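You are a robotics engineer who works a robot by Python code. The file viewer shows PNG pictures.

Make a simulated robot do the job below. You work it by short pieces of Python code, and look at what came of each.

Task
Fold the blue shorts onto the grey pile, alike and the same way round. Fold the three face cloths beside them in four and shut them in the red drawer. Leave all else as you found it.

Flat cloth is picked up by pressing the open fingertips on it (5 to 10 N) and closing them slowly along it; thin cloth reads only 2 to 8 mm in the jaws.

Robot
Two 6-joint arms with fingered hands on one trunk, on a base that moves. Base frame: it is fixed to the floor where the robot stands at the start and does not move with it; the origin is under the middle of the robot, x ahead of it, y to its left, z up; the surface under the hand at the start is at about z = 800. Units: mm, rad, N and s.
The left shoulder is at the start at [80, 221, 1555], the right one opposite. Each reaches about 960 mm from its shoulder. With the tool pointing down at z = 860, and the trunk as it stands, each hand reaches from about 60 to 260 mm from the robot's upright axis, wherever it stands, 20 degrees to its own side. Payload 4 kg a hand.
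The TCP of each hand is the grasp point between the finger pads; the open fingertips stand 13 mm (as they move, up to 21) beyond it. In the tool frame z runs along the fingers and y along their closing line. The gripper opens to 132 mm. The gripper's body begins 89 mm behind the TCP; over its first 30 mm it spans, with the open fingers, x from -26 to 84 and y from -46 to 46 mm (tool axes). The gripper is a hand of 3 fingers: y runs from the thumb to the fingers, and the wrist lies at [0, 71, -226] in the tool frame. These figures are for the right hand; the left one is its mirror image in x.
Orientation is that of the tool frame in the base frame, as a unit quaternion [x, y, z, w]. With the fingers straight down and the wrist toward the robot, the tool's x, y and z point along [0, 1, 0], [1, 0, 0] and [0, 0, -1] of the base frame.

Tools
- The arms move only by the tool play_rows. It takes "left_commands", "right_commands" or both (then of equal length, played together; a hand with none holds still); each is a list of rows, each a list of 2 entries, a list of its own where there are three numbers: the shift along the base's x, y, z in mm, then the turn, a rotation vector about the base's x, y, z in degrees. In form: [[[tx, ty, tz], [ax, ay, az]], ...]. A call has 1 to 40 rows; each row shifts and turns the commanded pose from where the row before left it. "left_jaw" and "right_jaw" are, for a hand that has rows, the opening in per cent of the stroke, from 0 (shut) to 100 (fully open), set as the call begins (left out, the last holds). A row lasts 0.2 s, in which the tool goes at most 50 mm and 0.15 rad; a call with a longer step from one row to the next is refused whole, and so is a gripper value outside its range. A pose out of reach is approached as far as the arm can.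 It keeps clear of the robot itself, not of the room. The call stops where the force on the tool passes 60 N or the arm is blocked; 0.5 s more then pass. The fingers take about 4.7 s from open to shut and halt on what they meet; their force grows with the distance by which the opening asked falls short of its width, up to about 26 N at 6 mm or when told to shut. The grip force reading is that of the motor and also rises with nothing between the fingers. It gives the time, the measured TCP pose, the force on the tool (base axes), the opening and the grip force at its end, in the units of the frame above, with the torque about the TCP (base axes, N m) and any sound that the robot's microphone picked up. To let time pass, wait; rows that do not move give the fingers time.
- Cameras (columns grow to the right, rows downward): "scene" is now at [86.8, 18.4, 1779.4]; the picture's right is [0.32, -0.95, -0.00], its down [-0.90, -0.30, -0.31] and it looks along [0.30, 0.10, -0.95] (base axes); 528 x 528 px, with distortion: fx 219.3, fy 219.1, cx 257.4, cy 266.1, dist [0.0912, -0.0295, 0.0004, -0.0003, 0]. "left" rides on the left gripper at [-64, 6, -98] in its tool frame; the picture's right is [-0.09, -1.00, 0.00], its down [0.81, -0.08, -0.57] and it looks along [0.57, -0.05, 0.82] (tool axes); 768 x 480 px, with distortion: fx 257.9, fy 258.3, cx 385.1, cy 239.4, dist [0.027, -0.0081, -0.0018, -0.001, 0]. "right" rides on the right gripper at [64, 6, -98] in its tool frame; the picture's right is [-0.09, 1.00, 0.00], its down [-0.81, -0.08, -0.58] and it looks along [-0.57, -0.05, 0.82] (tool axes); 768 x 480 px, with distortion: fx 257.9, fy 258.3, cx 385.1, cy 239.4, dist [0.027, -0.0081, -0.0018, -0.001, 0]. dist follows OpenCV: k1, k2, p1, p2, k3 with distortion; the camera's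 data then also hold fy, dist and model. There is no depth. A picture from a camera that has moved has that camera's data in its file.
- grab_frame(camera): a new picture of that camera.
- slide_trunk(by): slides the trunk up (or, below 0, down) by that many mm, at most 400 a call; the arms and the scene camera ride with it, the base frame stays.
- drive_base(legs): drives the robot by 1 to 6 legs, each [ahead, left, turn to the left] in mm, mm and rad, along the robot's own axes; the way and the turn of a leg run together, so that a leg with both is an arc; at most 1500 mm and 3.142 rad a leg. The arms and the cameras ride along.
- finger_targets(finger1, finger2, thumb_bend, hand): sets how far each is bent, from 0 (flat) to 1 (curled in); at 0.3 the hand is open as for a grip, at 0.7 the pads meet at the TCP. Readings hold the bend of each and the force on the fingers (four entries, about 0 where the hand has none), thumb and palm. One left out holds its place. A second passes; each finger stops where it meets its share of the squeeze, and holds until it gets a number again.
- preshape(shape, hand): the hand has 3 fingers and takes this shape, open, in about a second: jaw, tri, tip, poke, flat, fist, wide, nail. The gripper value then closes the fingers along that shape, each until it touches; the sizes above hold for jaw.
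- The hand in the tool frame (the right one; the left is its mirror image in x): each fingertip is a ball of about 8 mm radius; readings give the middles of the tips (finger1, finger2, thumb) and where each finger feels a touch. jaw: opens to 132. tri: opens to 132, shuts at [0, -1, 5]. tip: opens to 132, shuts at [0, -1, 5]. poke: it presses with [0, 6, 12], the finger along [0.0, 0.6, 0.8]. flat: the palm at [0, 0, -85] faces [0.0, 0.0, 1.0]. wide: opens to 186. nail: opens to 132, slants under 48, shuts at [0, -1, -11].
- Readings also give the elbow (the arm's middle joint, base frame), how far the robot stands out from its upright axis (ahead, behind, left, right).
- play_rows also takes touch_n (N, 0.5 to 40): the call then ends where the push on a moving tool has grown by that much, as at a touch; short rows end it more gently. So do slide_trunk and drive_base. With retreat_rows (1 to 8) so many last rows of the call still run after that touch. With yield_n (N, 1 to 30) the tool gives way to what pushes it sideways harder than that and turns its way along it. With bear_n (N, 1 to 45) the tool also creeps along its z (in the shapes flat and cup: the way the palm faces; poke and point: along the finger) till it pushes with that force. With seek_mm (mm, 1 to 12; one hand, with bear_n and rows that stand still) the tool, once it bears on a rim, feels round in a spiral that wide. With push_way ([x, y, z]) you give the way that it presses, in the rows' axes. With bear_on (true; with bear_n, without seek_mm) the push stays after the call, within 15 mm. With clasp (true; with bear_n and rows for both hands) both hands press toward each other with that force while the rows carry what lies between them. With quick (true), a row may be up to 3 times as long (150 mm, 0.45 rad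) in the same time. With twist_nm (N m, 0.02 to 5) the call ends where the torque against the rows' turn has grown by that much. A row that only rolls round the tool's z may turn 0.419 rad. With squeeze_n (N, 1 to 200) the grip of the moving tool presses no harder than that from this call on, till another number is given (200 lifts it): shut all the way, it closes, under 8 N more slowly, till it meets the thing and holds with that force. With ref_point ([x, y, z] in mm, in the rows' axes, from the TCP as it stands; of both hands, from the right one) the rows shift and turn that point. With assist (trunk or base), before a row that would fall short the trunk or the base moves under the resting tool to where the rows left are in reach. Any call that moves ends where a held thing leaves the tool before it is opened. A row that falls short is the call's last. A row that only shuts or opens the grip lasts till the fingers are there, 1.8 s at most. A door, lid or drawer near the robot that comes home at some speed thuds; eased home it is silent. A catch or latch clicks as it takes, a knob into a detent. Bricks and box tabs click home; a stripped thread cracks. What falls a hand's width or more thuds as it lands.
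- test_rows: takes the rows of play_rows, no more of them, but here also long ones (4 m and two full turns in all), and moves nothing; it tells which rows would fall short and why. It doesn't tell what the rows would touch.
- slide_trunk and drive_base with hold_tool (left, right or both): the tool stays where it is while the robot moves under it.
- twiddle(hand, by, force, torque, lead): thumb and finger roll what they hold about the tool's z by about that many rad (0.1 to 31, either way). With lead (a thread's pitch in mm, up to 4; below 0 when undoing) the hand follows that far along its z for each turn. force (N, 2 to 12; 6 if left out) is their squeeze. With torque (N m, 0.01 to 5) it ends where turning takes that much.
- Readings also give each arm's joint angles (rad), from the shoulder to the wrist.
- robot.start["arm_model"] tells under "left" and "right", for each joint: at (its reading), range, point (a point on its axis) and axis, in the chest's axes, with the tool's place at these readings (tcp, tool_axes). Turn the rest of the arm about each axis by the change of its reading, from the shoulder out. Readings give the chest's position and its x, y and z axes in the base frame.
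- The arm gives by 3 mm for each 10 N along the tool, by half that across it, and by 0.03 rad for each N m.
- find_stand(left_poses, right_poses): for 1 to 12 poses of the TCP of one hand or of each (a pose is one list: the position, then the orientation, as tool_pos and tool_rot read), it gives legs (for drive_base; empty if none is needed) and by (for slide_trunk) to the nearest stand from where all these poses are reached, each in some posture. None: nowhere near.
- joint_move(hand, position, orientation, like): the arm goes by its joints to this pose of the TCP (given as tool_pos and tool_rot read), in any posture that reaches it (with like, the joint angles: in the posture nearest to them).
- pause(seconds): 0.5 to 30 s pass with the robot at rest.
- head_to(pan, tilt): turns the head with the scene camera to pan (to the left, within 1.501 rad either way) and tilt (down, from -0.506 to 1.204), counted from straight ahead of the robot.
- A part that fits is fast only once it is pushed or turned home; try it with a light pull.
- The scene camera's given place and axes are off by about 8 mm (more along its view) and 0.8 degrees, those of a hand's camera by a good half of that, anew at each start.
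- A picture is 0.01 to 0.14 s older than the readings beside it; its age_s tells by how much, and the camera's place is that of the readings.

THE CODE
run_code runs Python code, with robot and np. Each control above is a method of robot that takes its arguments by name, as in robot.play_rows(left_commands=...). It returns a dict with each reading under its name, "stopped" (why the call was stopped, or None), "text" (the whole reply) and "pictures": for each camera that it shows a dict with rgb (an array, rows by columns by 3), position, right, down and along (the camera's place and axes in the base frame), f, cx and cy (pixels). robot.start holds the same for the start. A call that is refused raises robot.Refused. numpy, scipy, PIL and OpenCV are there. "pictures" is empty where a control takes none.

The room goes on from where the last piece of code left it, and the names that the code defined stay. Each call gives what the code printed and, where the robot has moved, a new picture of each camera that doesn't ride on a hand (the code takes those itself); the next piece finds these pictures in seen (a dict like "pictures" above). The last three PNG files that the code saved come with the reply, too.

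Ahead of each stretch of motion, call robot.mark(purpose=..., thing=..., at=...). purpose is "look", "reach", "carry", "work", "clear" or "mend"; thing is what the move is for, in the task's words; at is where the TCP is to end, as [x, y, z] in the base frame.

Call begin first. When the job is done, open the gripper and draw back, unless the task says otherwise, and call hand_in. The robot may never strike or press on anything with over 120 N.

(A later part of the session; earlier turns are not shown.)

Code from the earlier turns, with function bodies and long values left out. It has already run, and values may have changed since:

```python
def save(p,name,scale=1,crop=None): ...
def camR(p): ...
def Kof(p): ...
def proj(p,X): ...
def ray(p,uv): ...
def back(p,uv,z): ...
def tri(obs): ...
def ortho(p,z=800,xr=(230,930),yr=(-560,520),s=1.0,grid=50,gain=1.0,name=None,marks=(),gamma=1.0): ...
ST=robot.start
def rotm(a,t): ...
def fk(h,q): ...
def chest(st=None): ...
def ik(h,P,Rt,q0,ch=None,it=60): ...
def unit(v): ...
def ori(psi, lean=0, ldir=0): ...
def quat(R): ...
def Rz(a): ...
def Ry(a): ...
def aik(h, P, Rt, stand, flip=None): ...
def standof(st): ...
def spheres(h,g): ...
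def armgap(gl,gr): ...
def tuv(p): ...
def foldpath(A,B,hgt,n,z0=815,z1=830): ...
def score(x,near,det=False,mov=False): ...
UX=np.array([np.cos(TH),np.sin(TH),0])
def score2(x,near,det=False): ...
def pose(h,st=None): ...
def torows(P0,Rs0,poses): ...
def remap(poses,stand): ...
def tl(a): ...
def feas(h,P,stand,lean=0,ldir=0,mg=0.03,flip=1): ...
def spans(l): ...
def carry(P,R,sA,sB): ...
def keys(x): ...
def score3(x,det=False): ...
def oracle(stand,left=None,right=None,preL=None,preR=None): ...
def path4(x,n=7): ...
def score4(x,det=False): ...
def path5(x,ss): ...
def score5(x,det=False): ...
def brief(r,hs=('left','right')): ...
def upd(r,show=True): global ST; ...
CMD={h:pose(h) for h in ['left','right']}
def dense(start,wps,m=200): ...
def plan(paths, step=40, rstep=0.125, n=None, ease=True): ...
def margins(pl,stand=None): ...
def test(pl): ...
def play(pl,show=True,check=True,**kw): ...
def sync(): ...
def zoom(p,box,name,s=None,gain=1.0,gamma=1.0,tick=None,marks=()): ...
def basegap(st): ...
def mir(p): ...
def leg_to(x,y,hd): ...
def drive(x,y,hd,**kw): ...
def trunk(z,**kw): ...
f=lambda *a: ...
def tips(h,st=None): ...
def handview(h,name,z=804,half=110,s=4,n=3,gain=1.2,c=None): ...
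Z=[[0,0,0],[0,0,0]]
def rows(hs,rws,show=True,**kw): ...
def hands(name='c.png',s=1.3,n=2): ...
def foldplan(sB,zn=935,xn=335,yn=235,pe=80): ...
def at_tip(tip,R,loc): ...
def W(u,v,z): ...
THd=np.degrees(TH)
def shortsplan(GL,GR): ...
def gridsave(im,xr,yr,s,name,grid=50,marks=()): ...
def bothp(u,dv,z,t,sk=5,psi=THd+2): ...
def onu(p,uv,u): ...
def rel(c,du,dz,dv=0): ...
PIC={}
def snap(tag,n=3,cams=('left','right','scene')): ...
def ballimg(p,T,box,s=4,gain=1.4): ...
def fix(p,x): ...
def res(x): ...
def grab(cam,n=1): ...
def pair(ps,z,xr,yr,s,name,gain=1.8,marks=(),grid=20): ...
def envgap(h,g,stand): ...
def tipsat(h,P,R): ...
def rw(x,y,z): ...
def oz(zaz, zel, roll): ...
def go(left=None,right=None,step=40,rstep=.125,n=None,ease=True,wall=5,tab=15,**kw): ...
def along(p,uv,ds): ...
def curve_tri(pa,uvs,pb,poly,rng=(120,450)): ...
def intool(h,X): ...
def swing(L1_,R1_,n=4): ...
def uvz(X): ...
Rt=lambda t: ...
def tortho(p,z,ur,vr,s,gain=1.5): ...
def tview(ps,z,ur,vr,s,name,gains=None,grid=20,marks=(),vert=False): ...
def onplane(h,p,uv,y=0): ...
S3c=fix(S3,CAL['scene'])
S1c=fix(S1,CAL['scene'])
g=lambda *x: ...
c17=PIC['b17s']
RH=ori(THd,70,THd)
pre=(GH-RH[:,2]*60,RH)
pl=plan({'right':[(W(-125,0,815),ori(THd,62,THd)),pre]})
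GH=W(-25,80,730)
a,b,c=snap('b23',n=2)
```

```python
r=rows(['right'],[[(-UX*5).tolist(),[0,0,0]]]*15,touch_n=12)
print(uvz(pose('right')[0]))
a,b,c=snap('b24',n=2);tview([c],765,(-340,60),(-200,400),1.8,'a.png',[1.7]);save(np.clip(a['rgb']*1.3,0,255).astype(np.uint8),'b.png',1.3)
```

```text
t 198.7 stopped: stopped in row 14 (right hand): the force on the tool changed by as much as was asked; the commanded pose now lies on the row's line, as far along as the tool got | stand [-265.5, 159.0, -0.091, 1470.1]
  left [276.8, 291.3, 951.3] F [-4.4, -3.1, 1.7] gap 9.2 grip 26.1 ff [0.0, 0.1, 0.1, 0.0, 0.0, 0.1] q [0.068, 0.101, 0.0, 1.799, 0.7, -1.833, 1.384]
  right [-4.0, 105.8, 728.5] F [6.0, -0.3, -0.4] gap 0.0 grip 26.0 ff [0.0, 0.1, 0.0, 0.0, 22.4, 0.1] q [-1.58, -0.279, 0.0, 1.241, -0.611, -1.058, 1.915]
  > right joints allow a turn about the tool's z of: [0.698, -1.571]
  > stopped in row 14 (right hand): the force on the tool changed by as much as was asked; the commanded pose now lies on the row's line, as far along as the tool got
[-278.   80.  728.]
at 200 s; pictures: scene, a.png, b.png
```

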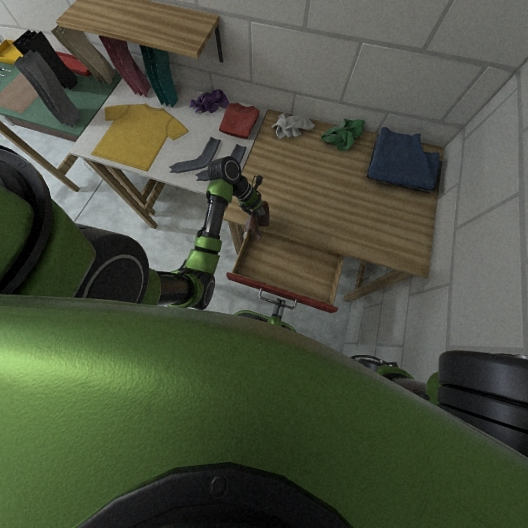

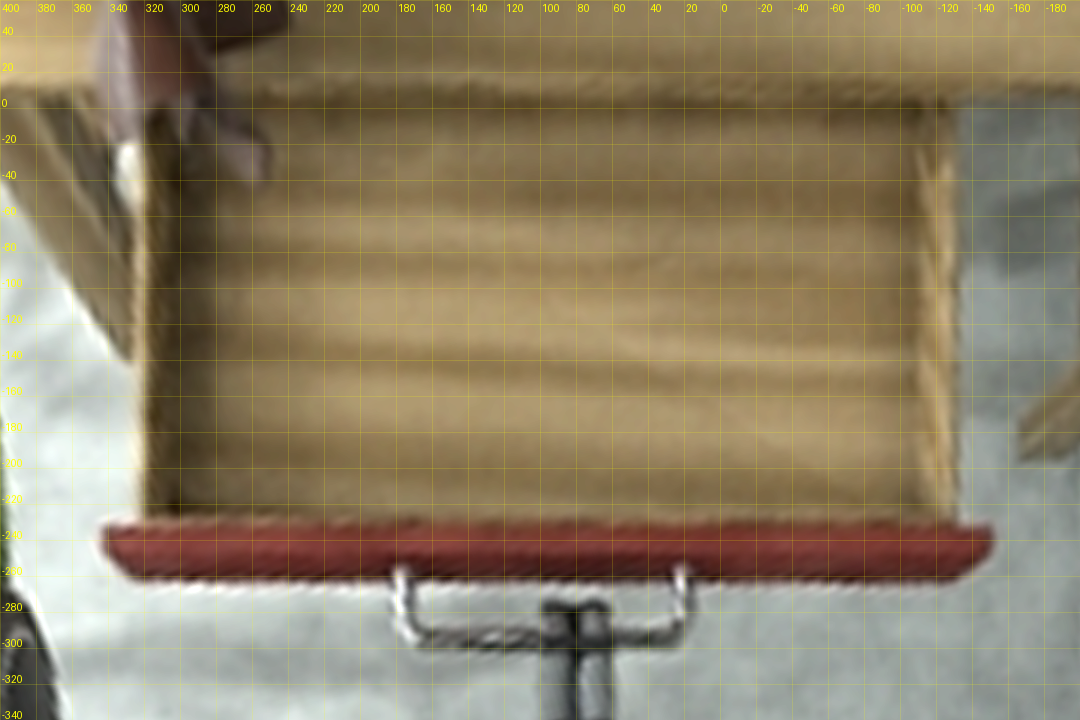

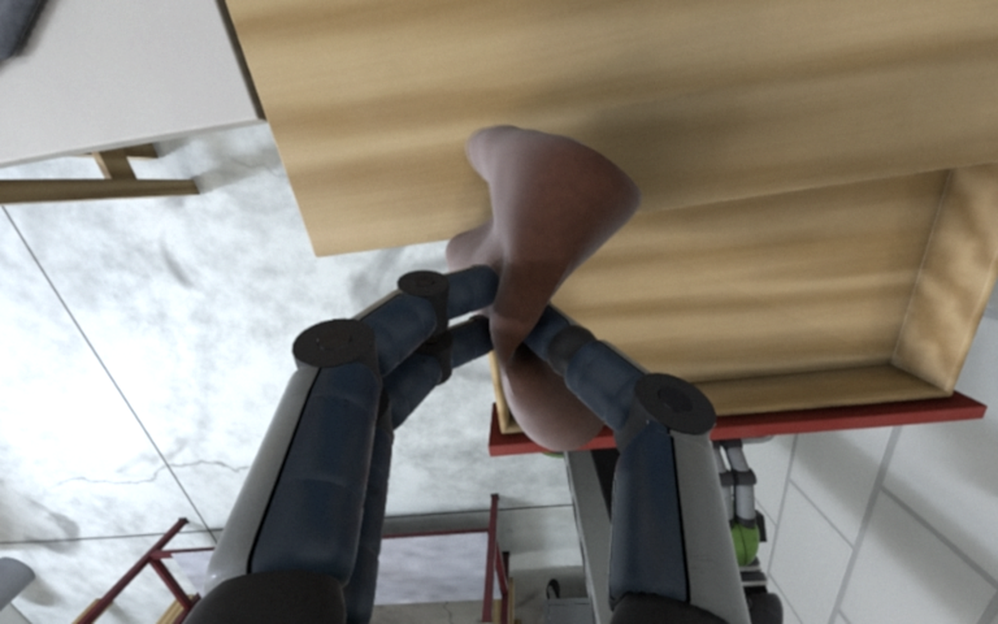

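```python
print([onu(a,g(893,362),u).tolist() for u in (-228,-222)],[onu(a,g(950,395),u).tolist() for u in (-228,-222)])
robot.mark(purpose='clear',thing='red drawer handle',at=W(-200,-130,900).tolist())
cr=CMD['right']
play({'right':[rel(cr,1.5,0),rel(cr,2,0),rel(cr,2,0),rel(cr,2,0),rel(cr,0,1),rel(cr,-8,4),rel(cr,-22,9)]},right_jaw=28,show=False)
robot.mark(purpose='carry',thing='brown face cloth to the red drawer',at=W(-135,245,738).tolist())
pl=plan({'right':[(W(-328,70,765),RH),(W(-318,10,840),ori(THd,62,THd)),(W(-200,-130,910),ori(THd+10,55,THd+10))],
         'left':[(W(10,280,950),ori(62,20,THd)),(W(45,265,950),ori(40,34,THd)),(W(115,245,945),ori(THd,48,THd))]})
print(margins(pl));play(pl)
a,b,c=snap('b25',n=2);save(np.clip(a['rgb']*1.5,0,255).astype(np.uint8),'b.png',1.3);zoom(c,(220,160,330,260),'a.png',8,gain=2)
```

```text
[[-228.0, -132.0, 701.0], [-222.0, -122.0, 709.0]] [[-228.0, -124.0, 764.0], [-222.0, -114.0, 771.0]]
{'left': {'jm': 0.18, 'tab': 180, 'wall': 555, 'dq': 0.11}, 'right': {'jm': 0.04, 'tab': 286, 'wall': 42, 'dq': 0.63}, 'gap': 223, 'n': 14}
Traceback (most recent call last):
  File "code91", line 9, in <module>
    print(margins(pl));play(pl)
                       ~~~~^^^^
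  File "code14", line 59, in play
    if 'every row is in reach' not in t: raise RuntimeError(t)
                                         ^^^^^^^^^^^^^^^^^^^^^
RuntimeError: right hand would fall short: row 13, 14 (row 13: the arm would meet the robot's body; short by 19.0 mm and 0.017 rad; no clear posture reaches the last pose from here; it does with the base -100.0 mm ahead and 0.0 to the left; it does with the tool turned by [-0.017, 0.262, 0.0] rad about the base axes; with assist the robot looks for a place from which the rows are in reach)
at 202 s; pictures: scene
```

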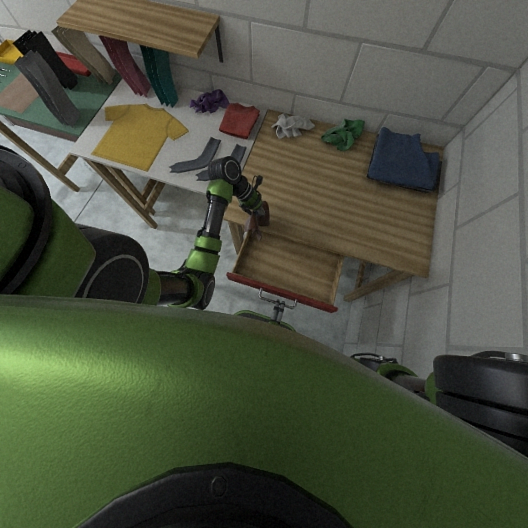

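```python
pl=plan({'right':[(W(-318,78,775),ori(THd,66,THd)),(W(-285,65,850),ori(THd,58,THd)),(W(-90,-50,905),ori(THd+5,52,THd+5))],
         'left':[(W(10,280,950),ori(62,20,THd)),(W(45,265,950),ori(40,34,THd)),(W(115,245,945),ori(THd,48,THd))]})
print(margins(pl));play(pl)
a,b,c=snap('b25',n=2);save(np.clip(a['rgb']*1.5,0,255).astype(np.uint8),'b.png',1.3);zoom(c,(220,160,330,260),'a.png',8,gain=2)
```

```text
{'left': {'jm': 0.18, 'tab': 180, 'wall': 555, 'dq': 0.11}, 'right': {'jm': 0.14, 'tab': 199, 'wall': 128, 'dq': 0.23}, 'gap': 159, 'n': 14}
t 206.3 stopped: None | stand [-264.9, 158.5, -0.091, 1470.1]
  left [402.4, 232.5, 944.7] F [0.4, -1.3, 1.8] gap 8.4 grip 25.9 ff [0.1, 0.0, 0.0, 0.0, 0.0, 0.1] q [-0.185, 0.236, 0.0, 1.548, -0.024, -1.648, 0.178]
  right [170.0, -39.8, 906.5] F [0.1, 0.5, -0.5] gap 37.4 grip 0.0 ff [0.1, 0.0, 0.0, 0.0, 0.0, 0.1] q [-0.216, -0.37, 0.0, 2.037, -0.028, -1.459, 0.138]
  > left joints allow a turn about the tool's z of: [3.316, -2.793]
  > right joints allow a turn about the tool's z of: [2.618, -3.142]
at 206 s; pictures: scene, b.png, a.png
```

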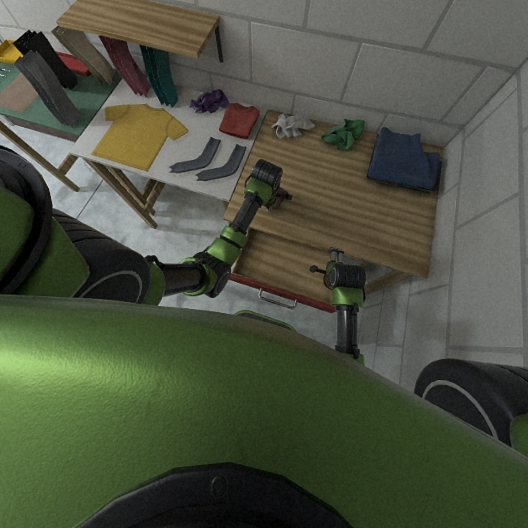

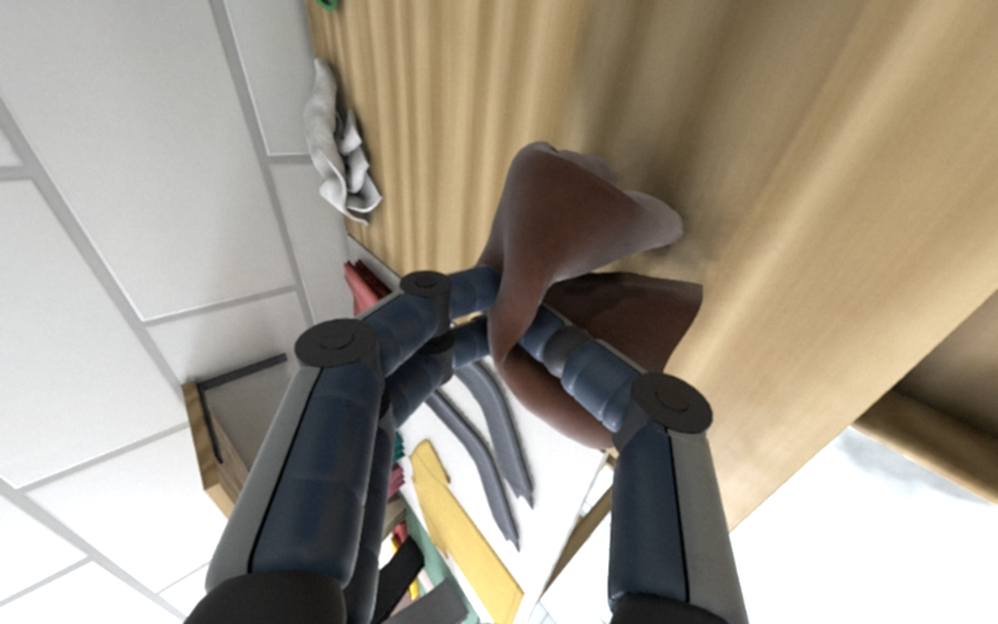

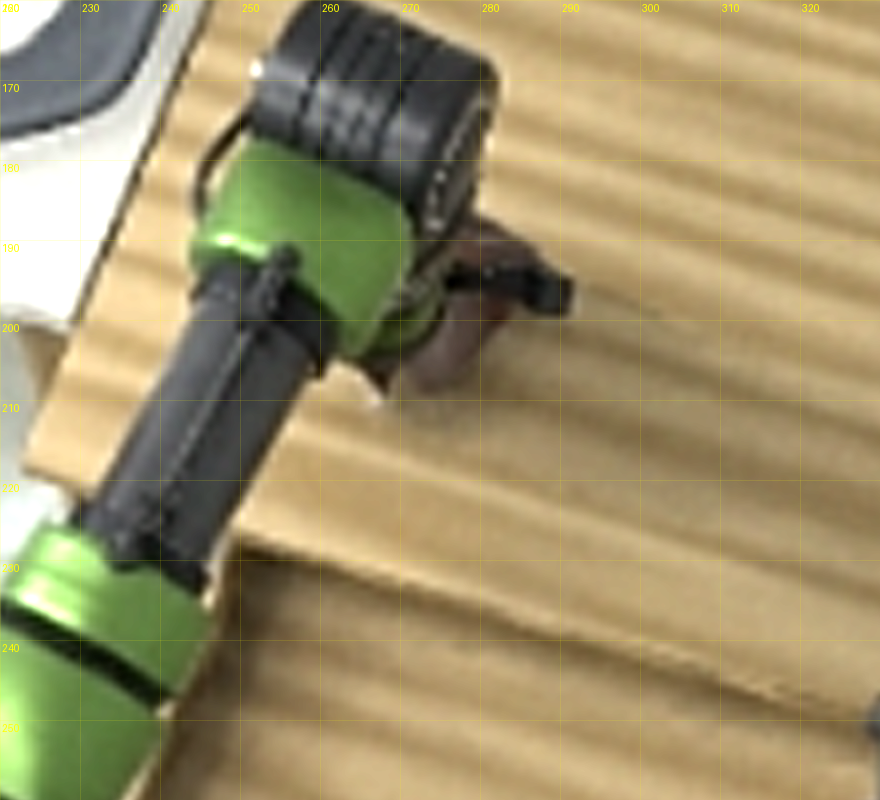

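```python
P=pose('left')[0]
for nm,uv in [('R ridge end',g(540,145)),('R lobe',g(682,228)),('near half a',g(702,287)),('near half b',g(665,372)),('L lobe',g(612,448)),('far bit',g(600,160))]:
    X=along(a,uv,np.arange(60,260,5.));d=np.linalg.norm(X-P,axis=1);i0=d.argmin()
    print(nm,[ (uvz(X[i0+np.abs(d[i0:]-r).argmin()]).tolist(),proj(c,X[i0+np.abs(d[i0:]-r).argmin()]).round().tolist()) for r in (75,105,135)])
zoom(a,(340,80,600,380),'a.png',3.3,gain=2.6)
```

```text
R ridge end [([145.0, 193.0, 899.0], [287.0, 193.0]), ([171.0, 199.0, 869.0], [286.0, 192.0]), ([193.0, 204.0, 843.0], [286.0, 191.0])]
R lobe [([84.0, 210.0, 887.0], [279.0, 205.0]), ([96.0, 222.0, 845.0], [276.0, 208.0]), ([107.0, 233.0, 809.0], [274.0, 209.0])]
near half a [([69.0, 226.0, 889.0], [274.0, 207.0]), ([76.0, 243.0, 848.0], [270.0, 210.0]), ([83.0, 259.0, 812.0], [267.0, 212.0])]
near half b [([66.0, 263.0, 893.0], [265.0, 204.0]), ([71.0, 287.0, 861.0], [260.0, 206.0]), ([76.0, 308.0, 834.0], [256.0, 208.0])]
L lobe [([66.0, 294.0, 916.0], [258.0, 199.0]), ([71.0, 325.0, 891.0], [252.0, 200.0]), ([76.0, 352.0, 869.0], [246.0, 200.0])]
far bit [([122.0, 195.0, 889.0], [284.0, 198.0]), ([142.0, 201.0, 855.0], [283.0, 199.0]), ([163.0, 208.0, 822.0], [283.0, 199.0])]
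at 206 s; pictures: a.png
```

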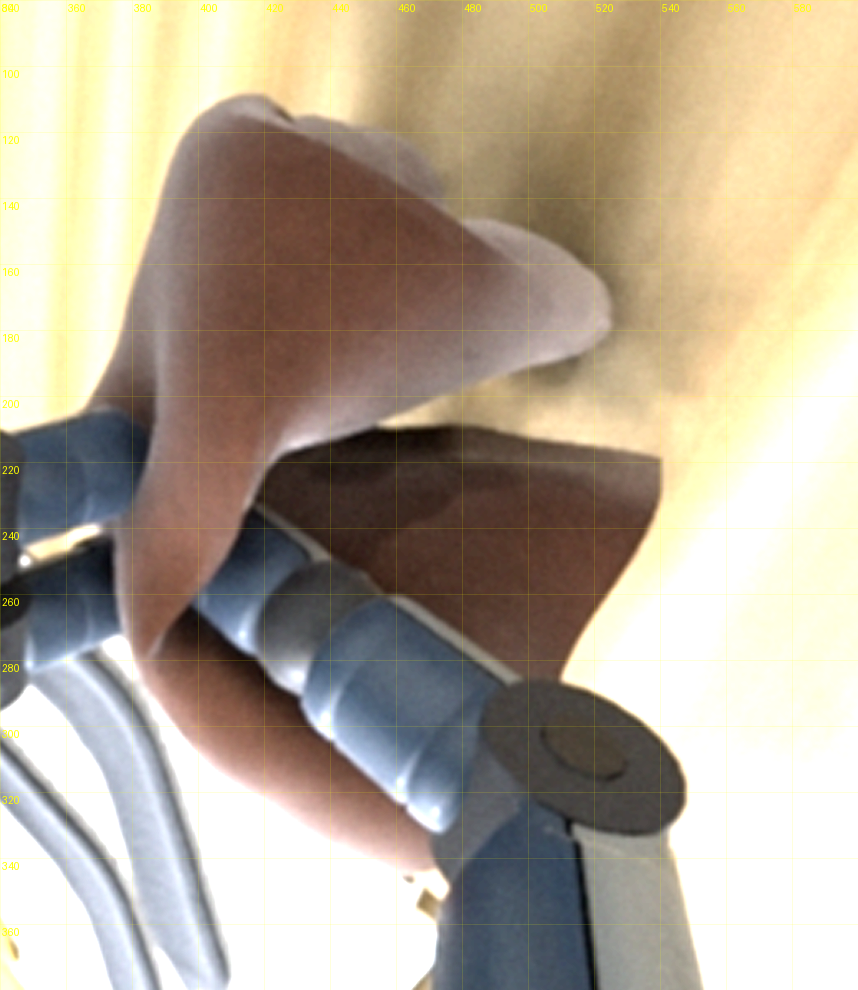

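```python
robot.mark(purpose='mend',thing='brown face cloth, let it hang flat',at=W(110,150,950).tolist())
go(left=[(W(105,225,950),ori(40,30,THd)),(W(105,190,950),ori(70,10,THd)),(W(105,150,950),ori(THd+90,0,THd))],step=28)
a,b,c=snap('b26',n=1);save(np.clip(a['rgb']*1.6,0,255).astype(np.uint8),'b.png',1.4);zoom(c,(250,170,340,250),'a.png',11,gain=2.3)
```

```text
{'left': {'jm': 0.27, 'tab': 182, 'wall': 505, 'dq': 0.12}, 'gap': 208, 'n': 17}
t 211.2 stopped: None | stand [-264.2, 158.2, -0.091, 1470.1]
  left [383.9, 140.3, 949.8] F [-5.3, -3.1, 0.8] gap 8.1 grip 26.6 ff [0.0, 0.1, 0.1, 0.0, 0.0, 0.0] q [-0.188, 0.567, 0.0, 1.121, 0.688, -1.539, 1.782]
  right [169.5, -39.8, 906.0] F [0.0, 0.3, -0.7] gap 37.4 grip 0.0 ff [0.1, 0.0, 0.0, 0.0, 0.0, 0.1] q [-0.216, -0.374, 0.0, 2.039, -0.028, -1.457, 0.138]
  > left joints allow a turn about the tool's z of: [1.396, -1.047]
at 212 s; pictures: scene, b.png, a.png
```

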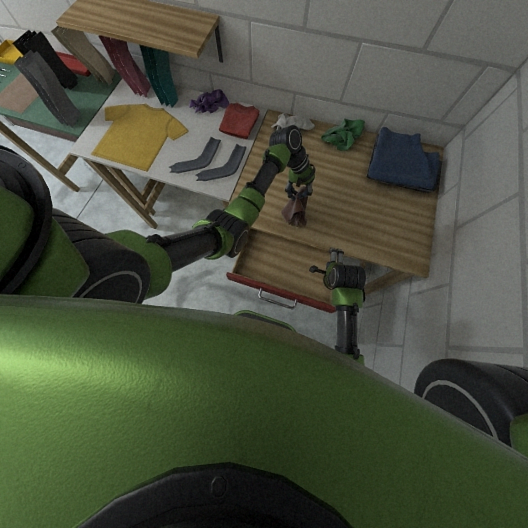

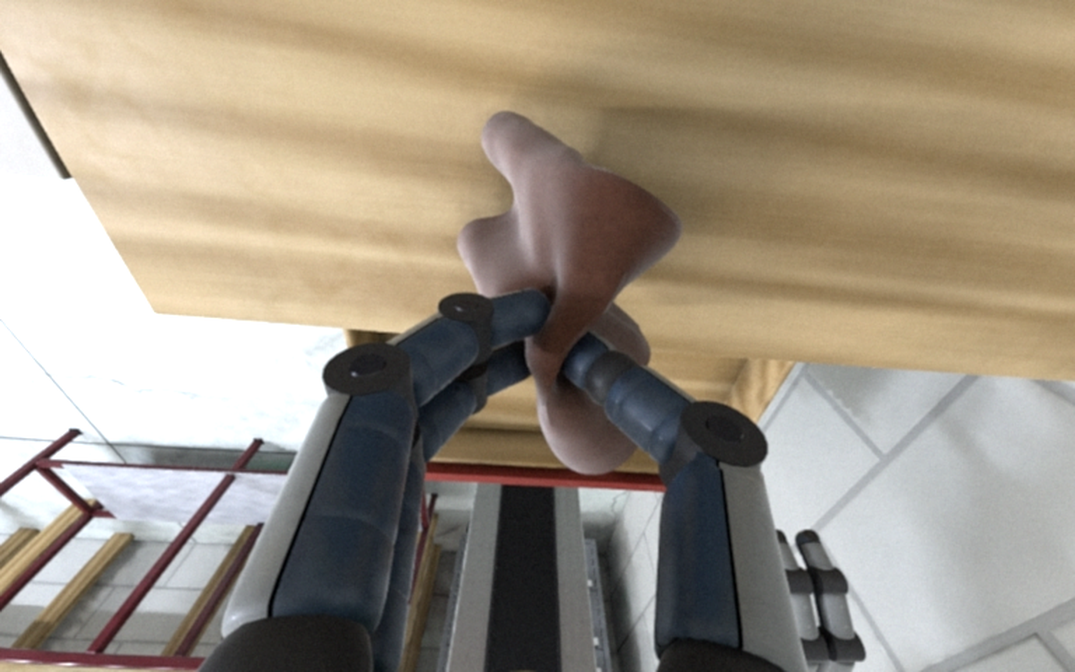

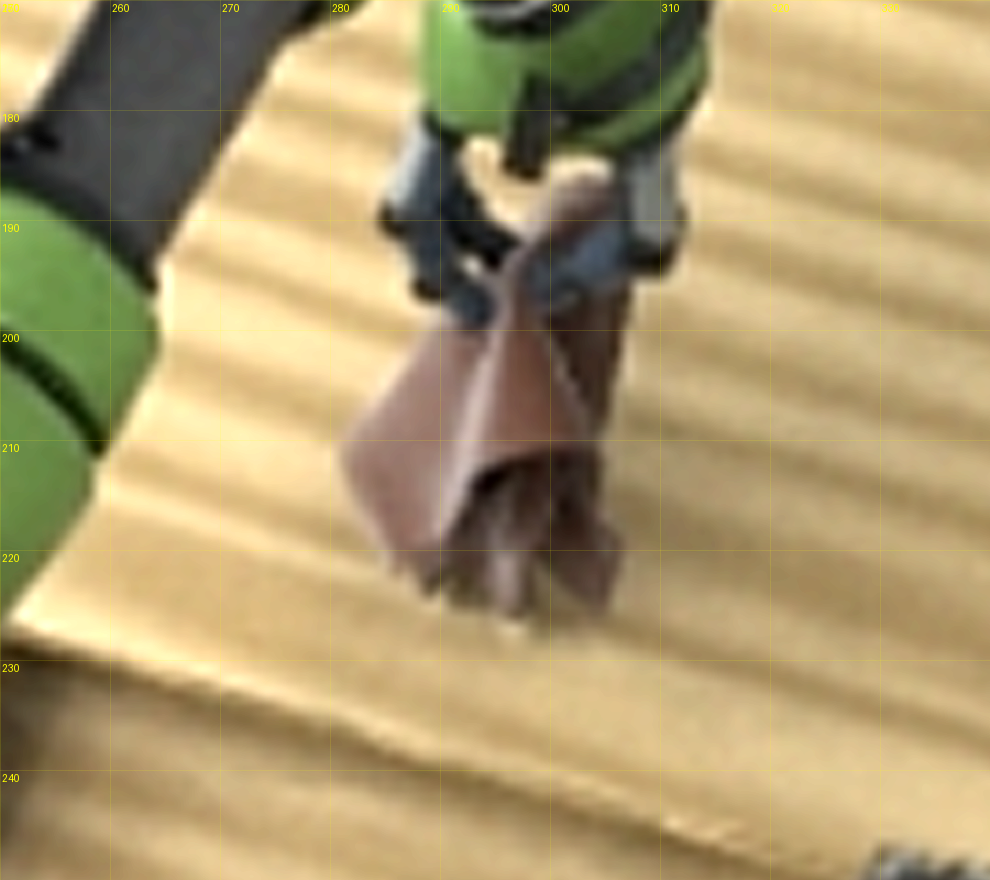

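```python
import inspect, time
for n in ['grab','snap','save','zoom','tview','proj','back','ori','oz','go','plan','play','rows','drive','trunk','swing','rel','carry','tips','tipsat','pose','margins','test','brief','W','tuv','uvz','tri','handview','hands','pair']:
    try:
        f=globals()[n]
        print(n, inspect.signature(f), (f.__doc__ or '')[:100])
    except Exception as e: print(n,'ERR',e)
l,r,s=snap('N0',3)
save(s['rgb'],'s.png') if False else None
print(ST.keys())
print(pose('left'),pose('right'))
```

```text
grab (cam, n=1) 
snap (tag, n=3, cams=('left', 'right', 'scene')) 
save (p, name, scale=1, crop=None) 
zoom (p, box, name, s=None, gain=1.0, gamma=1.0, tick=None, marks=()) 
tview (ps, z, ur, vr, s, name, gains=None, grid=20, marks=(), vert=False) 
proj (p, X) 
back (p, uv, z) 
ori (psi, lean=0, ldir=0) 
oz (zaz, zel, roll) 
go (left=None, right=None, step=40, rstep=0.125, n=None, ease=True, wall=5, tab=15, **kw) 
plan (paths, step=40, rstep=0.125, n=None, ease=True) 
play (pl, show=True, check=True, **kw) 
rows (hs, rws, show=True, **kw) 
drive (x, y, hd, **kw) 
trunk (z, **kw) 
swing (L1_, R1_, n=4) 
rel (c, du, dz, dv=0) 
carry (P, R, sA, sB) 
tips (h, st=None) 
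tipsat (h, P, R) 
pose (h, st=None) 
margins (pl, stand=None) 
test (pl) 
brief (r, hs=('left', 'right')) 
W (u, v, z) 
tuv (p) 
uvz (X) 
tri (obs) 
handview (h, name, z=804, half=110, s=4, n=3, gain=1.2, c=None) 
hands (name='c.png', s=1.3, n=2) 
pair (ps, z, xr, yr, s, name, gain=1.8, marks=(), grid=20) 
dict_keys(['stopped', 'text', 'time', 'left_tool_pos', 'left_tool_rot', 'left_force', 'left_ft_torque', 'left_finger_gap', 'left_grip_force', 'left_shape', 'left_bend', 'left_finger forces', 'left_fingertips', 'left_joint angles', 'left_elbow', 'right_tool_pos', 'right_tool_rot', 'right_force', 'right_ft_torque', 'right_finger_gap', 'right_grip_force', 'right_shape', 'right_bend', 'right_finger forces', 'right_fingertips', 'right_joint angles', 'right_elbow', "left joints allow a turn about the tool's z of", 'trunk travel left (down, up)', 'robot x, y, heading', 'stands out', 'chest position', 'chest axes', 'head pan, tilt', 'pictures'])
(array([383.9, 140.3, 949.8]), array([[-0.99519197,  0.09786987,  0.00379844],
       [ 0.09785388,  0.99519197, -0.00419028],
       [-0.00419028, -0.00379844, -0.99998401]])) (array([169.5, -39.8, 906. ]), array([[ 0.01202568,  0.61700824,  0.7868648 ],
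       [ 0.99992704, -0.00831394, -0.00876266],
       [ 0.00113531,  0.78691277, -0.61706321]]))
at 212 s; pictures: none, as the robot has not moved
```

```python
save(PIC['N0s'],'s.png',2)
save(PIC['N0l'],'l.png',1.5)
save(PIC['N0r'],'r.png',1.5)
```

```text
at 212 s; pictures: s.png, l.png, r.png
```

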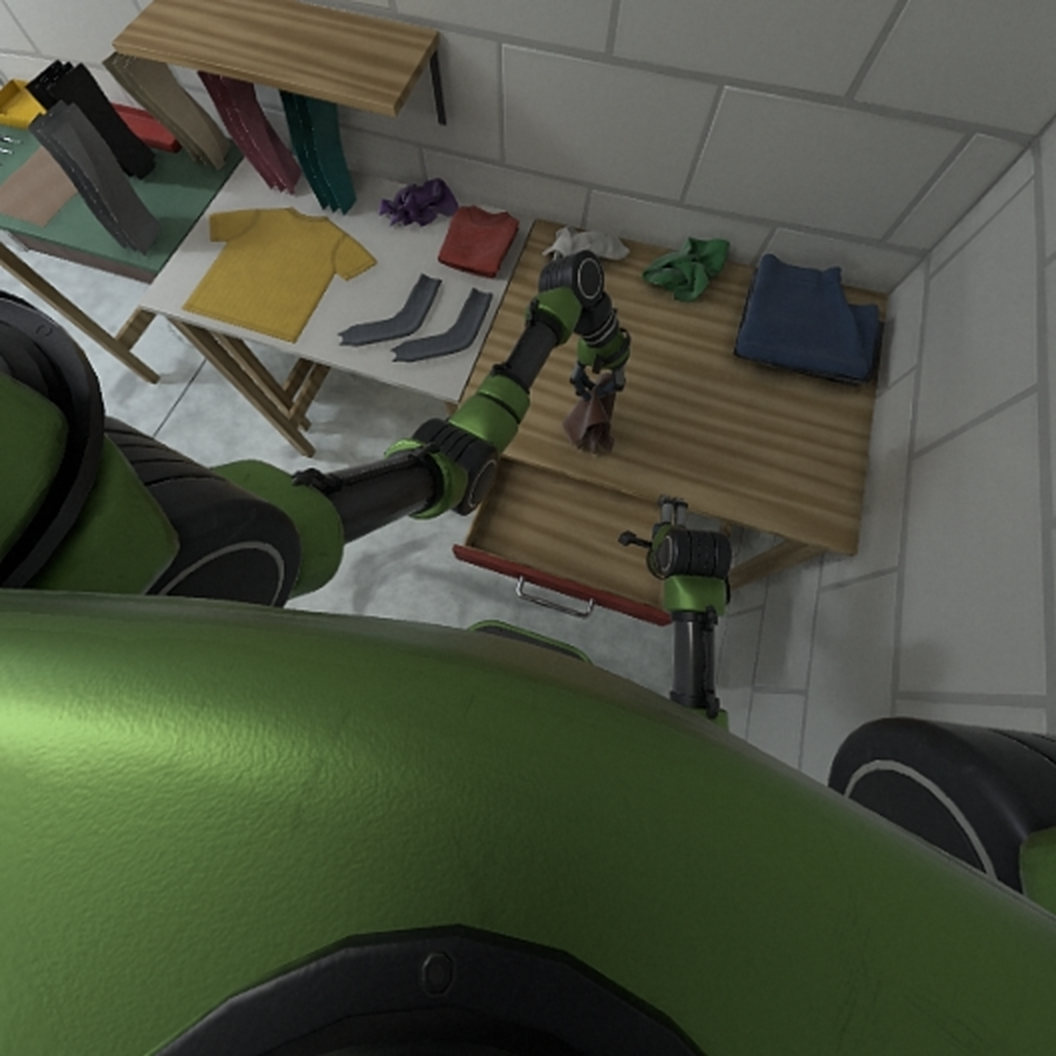

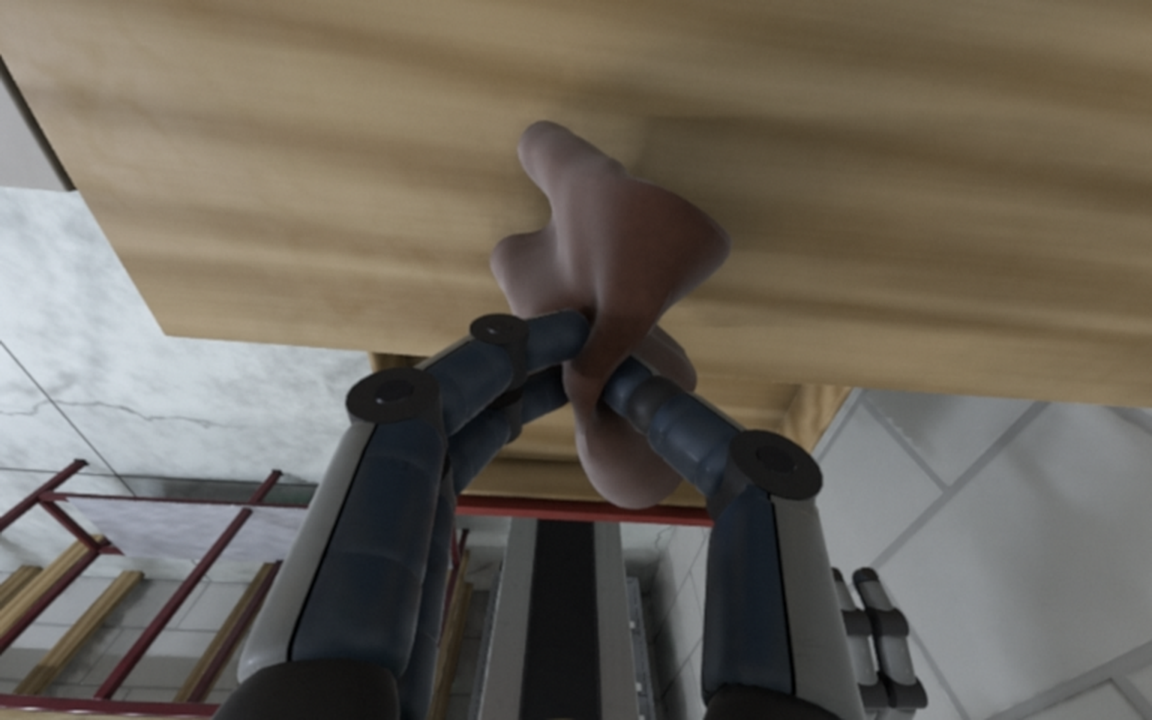

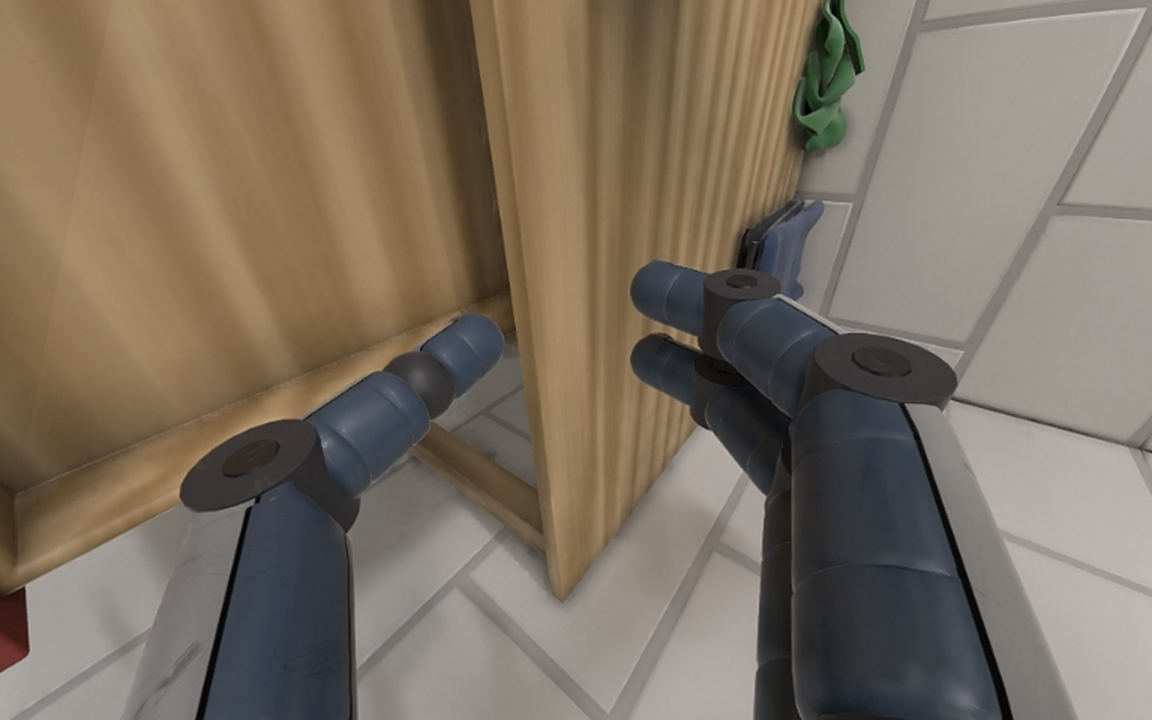

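```python
zoom(PIC['N0s'],(265,170,330,240),'s.png',s=14,gain=1.8)
zoom(PIC['N0l'],(300,60,520,360),'l.png',s=3.5,gain=1.6)
print(list(PIC.keys()))
print(ST['text'])
```

```text
['r_low', 'b1l', 'b1r', 'b1s', 'b2l', 'b2r', 'b2s', 'b3l', 'b3r', 'b3s', 'b4l', 'b4r', 'b4s', 'b5l', 'b5r', 'b5s', 'sw0', 'sw1', 'sw2', 'b6l', 'b6r', 'b6s', 'b7l', 'b7r', 'b7s', 'b8l', 'b8r', 'b8s', 'b9l', 'b9r', 'b9s', 'b10l', 'b10r', 'b10s', 'b11l', 'b11r', 'b11s', 'b12l', 'b12r', 'b12s', 'b13l', 'b13r', 'b13s', 'b14l', 'b14r', 'b14s', 'b15l', 'b15r', 'b15s', 'b16l', 'b16r', 'b16s', 'b17l', 'b17r', 'b17s', 'b18l', 'b18r', 'b18s', 'b19l', 'b19r', 'b19s', 'b21l', 'b21r', 'b21s', 'b22l', 'b22r', 'b22s', 'b23l', 'b23r', 'b23s', 'b24l', 'b24r', 'b24s', 'b25l', 'b25r', 'b25s', 'b26l', 'b26r', 'b26s', 'N0l', 'N0r', 'N0s']
time: 211.2
left_tool_pos: [383.9, 140.3, 949.8]
left_tool_rot: [0.049, 0.999, -0.002, 0.002]
left_force: [-5.3, -3.1, 0.8]
left_ft_torque: [0.64, -0.97, 0.03]
left_finger_gap: 8.1
left_grip_force: 26.6
left_shape: jaw
left_bend: [0.73, 0.71, 0.66]
left_finger forces: [0.0, 0.1, 0.1, 0.0, 0.0, 0.0]
left_fingertips: [[-12.0, 2.5, 2.2], [12.2, 5.5, 4.8], [0.7, -12.3, 2.0]]
left_joint angles: [-0.188, 0.567, 0.0, 1.121, 0.688, -1.539, 1.782]
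left_elbow: [57.0, 307.0, 1174.0]
right_tool_pos: [169.5, -39.8, 906.0]
right_tool_rot: [0.64, 0.632, 0.308, 0.311]
right_force: [0.0, 0.3, -0.7]
right_ft_torque: [-0.03, -0.1, -0.02]
right_finger_gap: 37.4
right_grip_force: 0.0
right_shape: jaw
right_bend: [0.59, 0.59, 0.58]
right_finger forces: [0.1, 0.0, 0.0, 0.0, 0.0, 0.1]
right_fingertips: [[11.3, 26.5, 4.5], [-11.5, 26.3, 5.3], [0.1, -27.8, 4.2]]
right_joint angles: [-0.216, -0.374, 0.0, 2.039, -0.028, -1.457, 0.138]
right_elbow: [-308.0, -81.0, 1107.0]
left joints allow a turn about the tool's z of: [1.396, -1.047]
trunk travel left (down, up): [-723.0, 117.0]
robot x, y, heading: [-266.4, 160.1, -0.091]
stands out: [740.0, 290.0, 300.0, 310.0]
chest position: [-264.2, 158.2, 1470.1]
chest axes: [[0.9959, -0.0907, -0.0021], [0.0907, 0.9959, 0.0002], [0.0021, -0.0004, 1.0]]
head pan, tilt: [0.321, 1.251]
at 212 s; pictures: s.png, l.png
```

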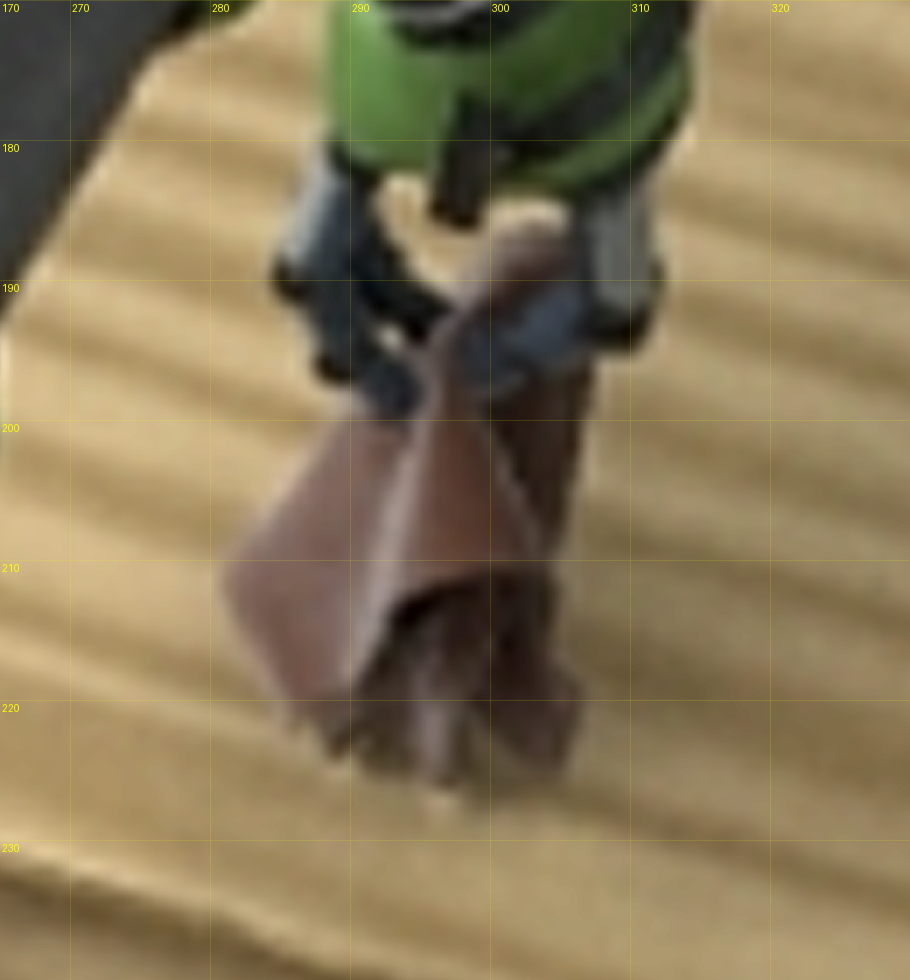

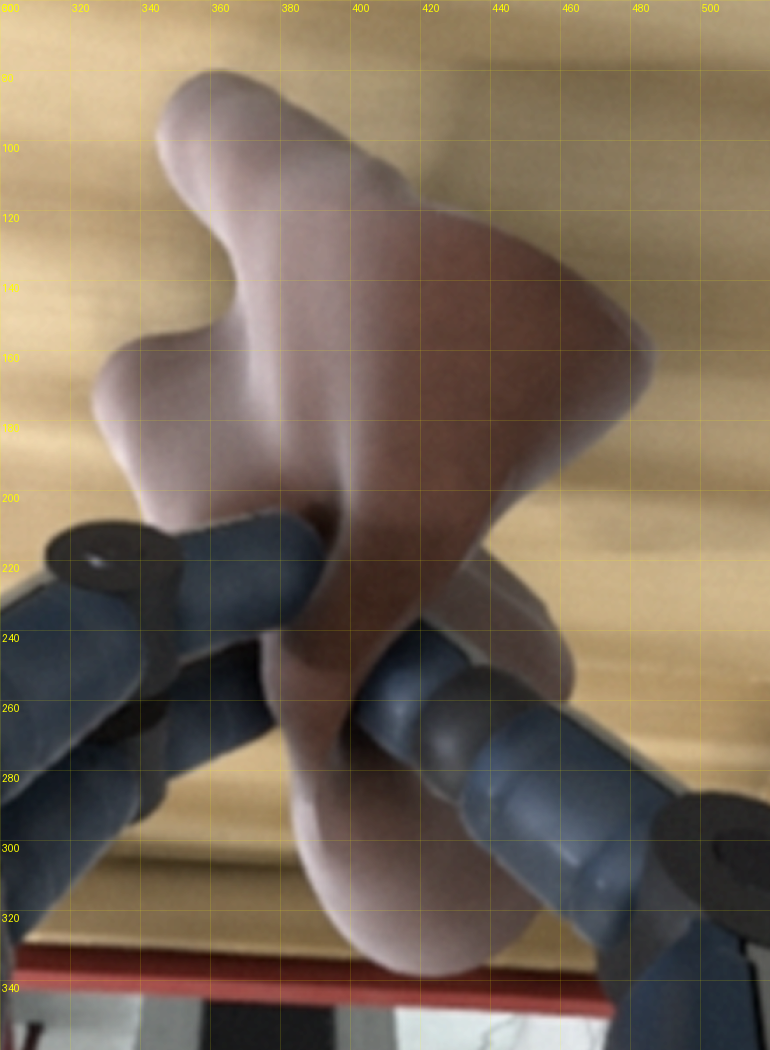

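```python
def O(psi,lean=0,ldir=None): return ori(THd+psi,lean,THd+(psi if ldir is None else ldir))
path=[(W(112,105,922),O(90)),(W(122,50,878),O(90)),(W(130,0,845),O(90,5)),(W(135,-45,830),O(90,10))]
pl=plan({'left':path},step=22)
print(margins(pl)); print(test(pl))
for P,R in [(W(100,-70,830),O(45,15)),(W(40,-55,832),O(10,25)),(W(-20,-49,830),O(0,30)),(W(-80,-49,805),O(0,30)),(W(-135,-49,738),O(0,30))]:
    print(np.round(aik('left',P,R,standof(ST),1)[0][0],2), np.round(aik('left',P,R,standof(ST),1)[0][1],2))
```

```text
{'left': {'jm': -0.82, 'tab': 105, 'wall': 343, 'dq': 0.32}, 'gap': 140, 'n': 13}
left hand would fall short: row 8, 9, 10, 11, 12, 13 (row 8: the arm is stretched; short by 21.0 mm and 0.017 rad; the last pose is in reach with the trunk moved by -200.0 mm; with assist the robot looks for a place from which the rows are in reach)
-0.82 [-0.6   0.94  0.    0.21  0.45 -1.27  1.22]
-0.14 [-0.69  0.89  0.    0.21  0.21 -1.28  0.78]
0.38 [-0.77  0.51  0.    0.87  0.12 -1.51  0.75]
0.51 [-0.85  0.38  0.    1.    0.13 -1.5   0.83]
0.34 [-0.94  0.36  0.    0.83  0.15 -1.29  0.88]
at 212 s; pictures: scene
```

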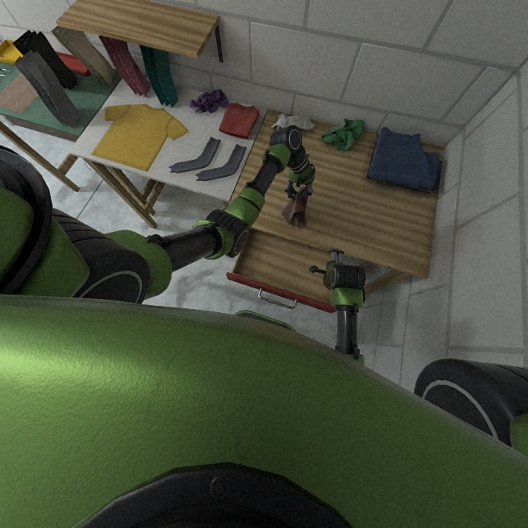

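```python
def stand(u,v,cz,hd=None):
    p=W(u,v,0); return (p[0],p[1],np.radians(THd) if hd is None else hd,cz)
def jm(h,P,R,st): 
    a=aik(h,P,R,st,1)[0]; return round(float(a[0]),2)
print(uvz(np.r_[standof(ST)[:2],0]))
for su,cz in [(-540,1470),(-540,1400),(-410,1470),(-410,1520)]:
    st=stand(su,110,cz); du=su+540
    print('stand',su,cz)
    for psi in (75,60,45,30):
        d=-np.array([np.cos(np.radians(psi)),np.sin(np.radians(psi))])
        o=[]
        for s,z in [(0,950),(50,915),(100,875),(150,842),(200,828)]:
            p=np.array([105+du,150])+d*s
            o.append(jm('left',W(p[0],p[1],z),O(psi,0),st))
        print(psi,o)
    print([jm('left',P,R,st) for P,R in [(W(40,-30,832),O(20,20)),(W(-20,-45,830),O(0,30)),(W(-80,-49,805),O(0,30)),(W(-135,-49,738),O(0,30))]])
```

```text
[-542.  107.    0.]
stand -540 1470
75 [0.34, 0.4, 0.17, -0.06, -0.23]
60 [0.22, 0.33, 0.24, 0.11, 0.05]
45 [0.13, 0.18, 0.28, 0.28, 0.32]
30 [0.07, 0.06, 0.12, 0.18, 0.22]
[-0.13, 0.41, 0.51, 0.34]
stand -540 1400
75 [0.19, 0.32, 0.46, 0.3, 0.14]
60 [0.07, 0.16, 0.28, 0.4, 0.43]
45 [-0.05, 0.01, 0.1, 0.19, 0.25]
30 [-0.15, -0.13, -0.07, -0.01, 0.03]
[0.23, 0.26, 0.28, 0.46]
stand -410 1470
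75 [0.34, 0.4, 0.17, -0.06, -0.23]
60 [0.22, 0.33, 0.24, 0.11, 0.05]
45 [0.13, 0.18, 0.28, 0.28, 0.32]
30 [0.07, 0.06, 0.12, 0.18, 0.22]
[0.38, 0.38, 0.45, 0.67]
stand -410 1520
75 [0.31, 0.14, -0.1, -0.35, -0.52]
60 [0.15, 0.1, -0.04, -0.18, -0.26]
45 [0.01, 0.06, 0.02, -0.03, 0.0]
30 [-0.12, 0.02, 0.07, 0.12, 0.24]
[0.36, 0.54, 0.61, 0.36]
at 212 s; pictures: none, as the robot has not moved
```

```python
st=stand(-412,107,1470)
def camlook(h,P,R):
    s=1 if h=='right' else -1
    return uvz(P+R@np.array([s*64,6,-98.])), np.round(Rz(-np.radians(THd))@(R@np.array([-s*.57,-.05,.82])),2)
for P,R in [(W(70,-200,930),oz(50,-25,70)),(W(70,-200,930),oz(40,-30,60)),(W(60,-190,930),oz(35,-30,45)),(W(60,-190,930),oz(30,-35,30))]:
    print(jm('right',P,R,st),camlook('right',P,R),envgap('right',aik('right',P,R,st,1)[0][2],st))
```

```text
-0.22 (array([  21., -242., 1028.]), array([ 0.41,  0.34, -0.85])) (np.float64(134.82728271758742), np.float64(8.288698120261472), np.float64(147.7026350251167))
-0.11 (array([  12., -221., 1030.]), array([ 0.49,  0.15, -0.86])) (np.float64(144.5), np.float64(36.33988936827291), np.float64(123.73976189959626))
0.01 (array([ -12., -198., 1022.]), array([ 0.61,  0.04, -0.79])) (np.float64(144.51393592573461), np.float64(67.33306510458601), np.float64(101.22167634811808))
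0.1 (array([ -18., -182., 1017.]), array([ 0.67, -0.1 , -0.74])) (np.float64(153.72504827250293), np.float64(100.30037283432472), np.float64(89.17355162427322))
at 212 s; pictures: none, as the robot has not moved
```

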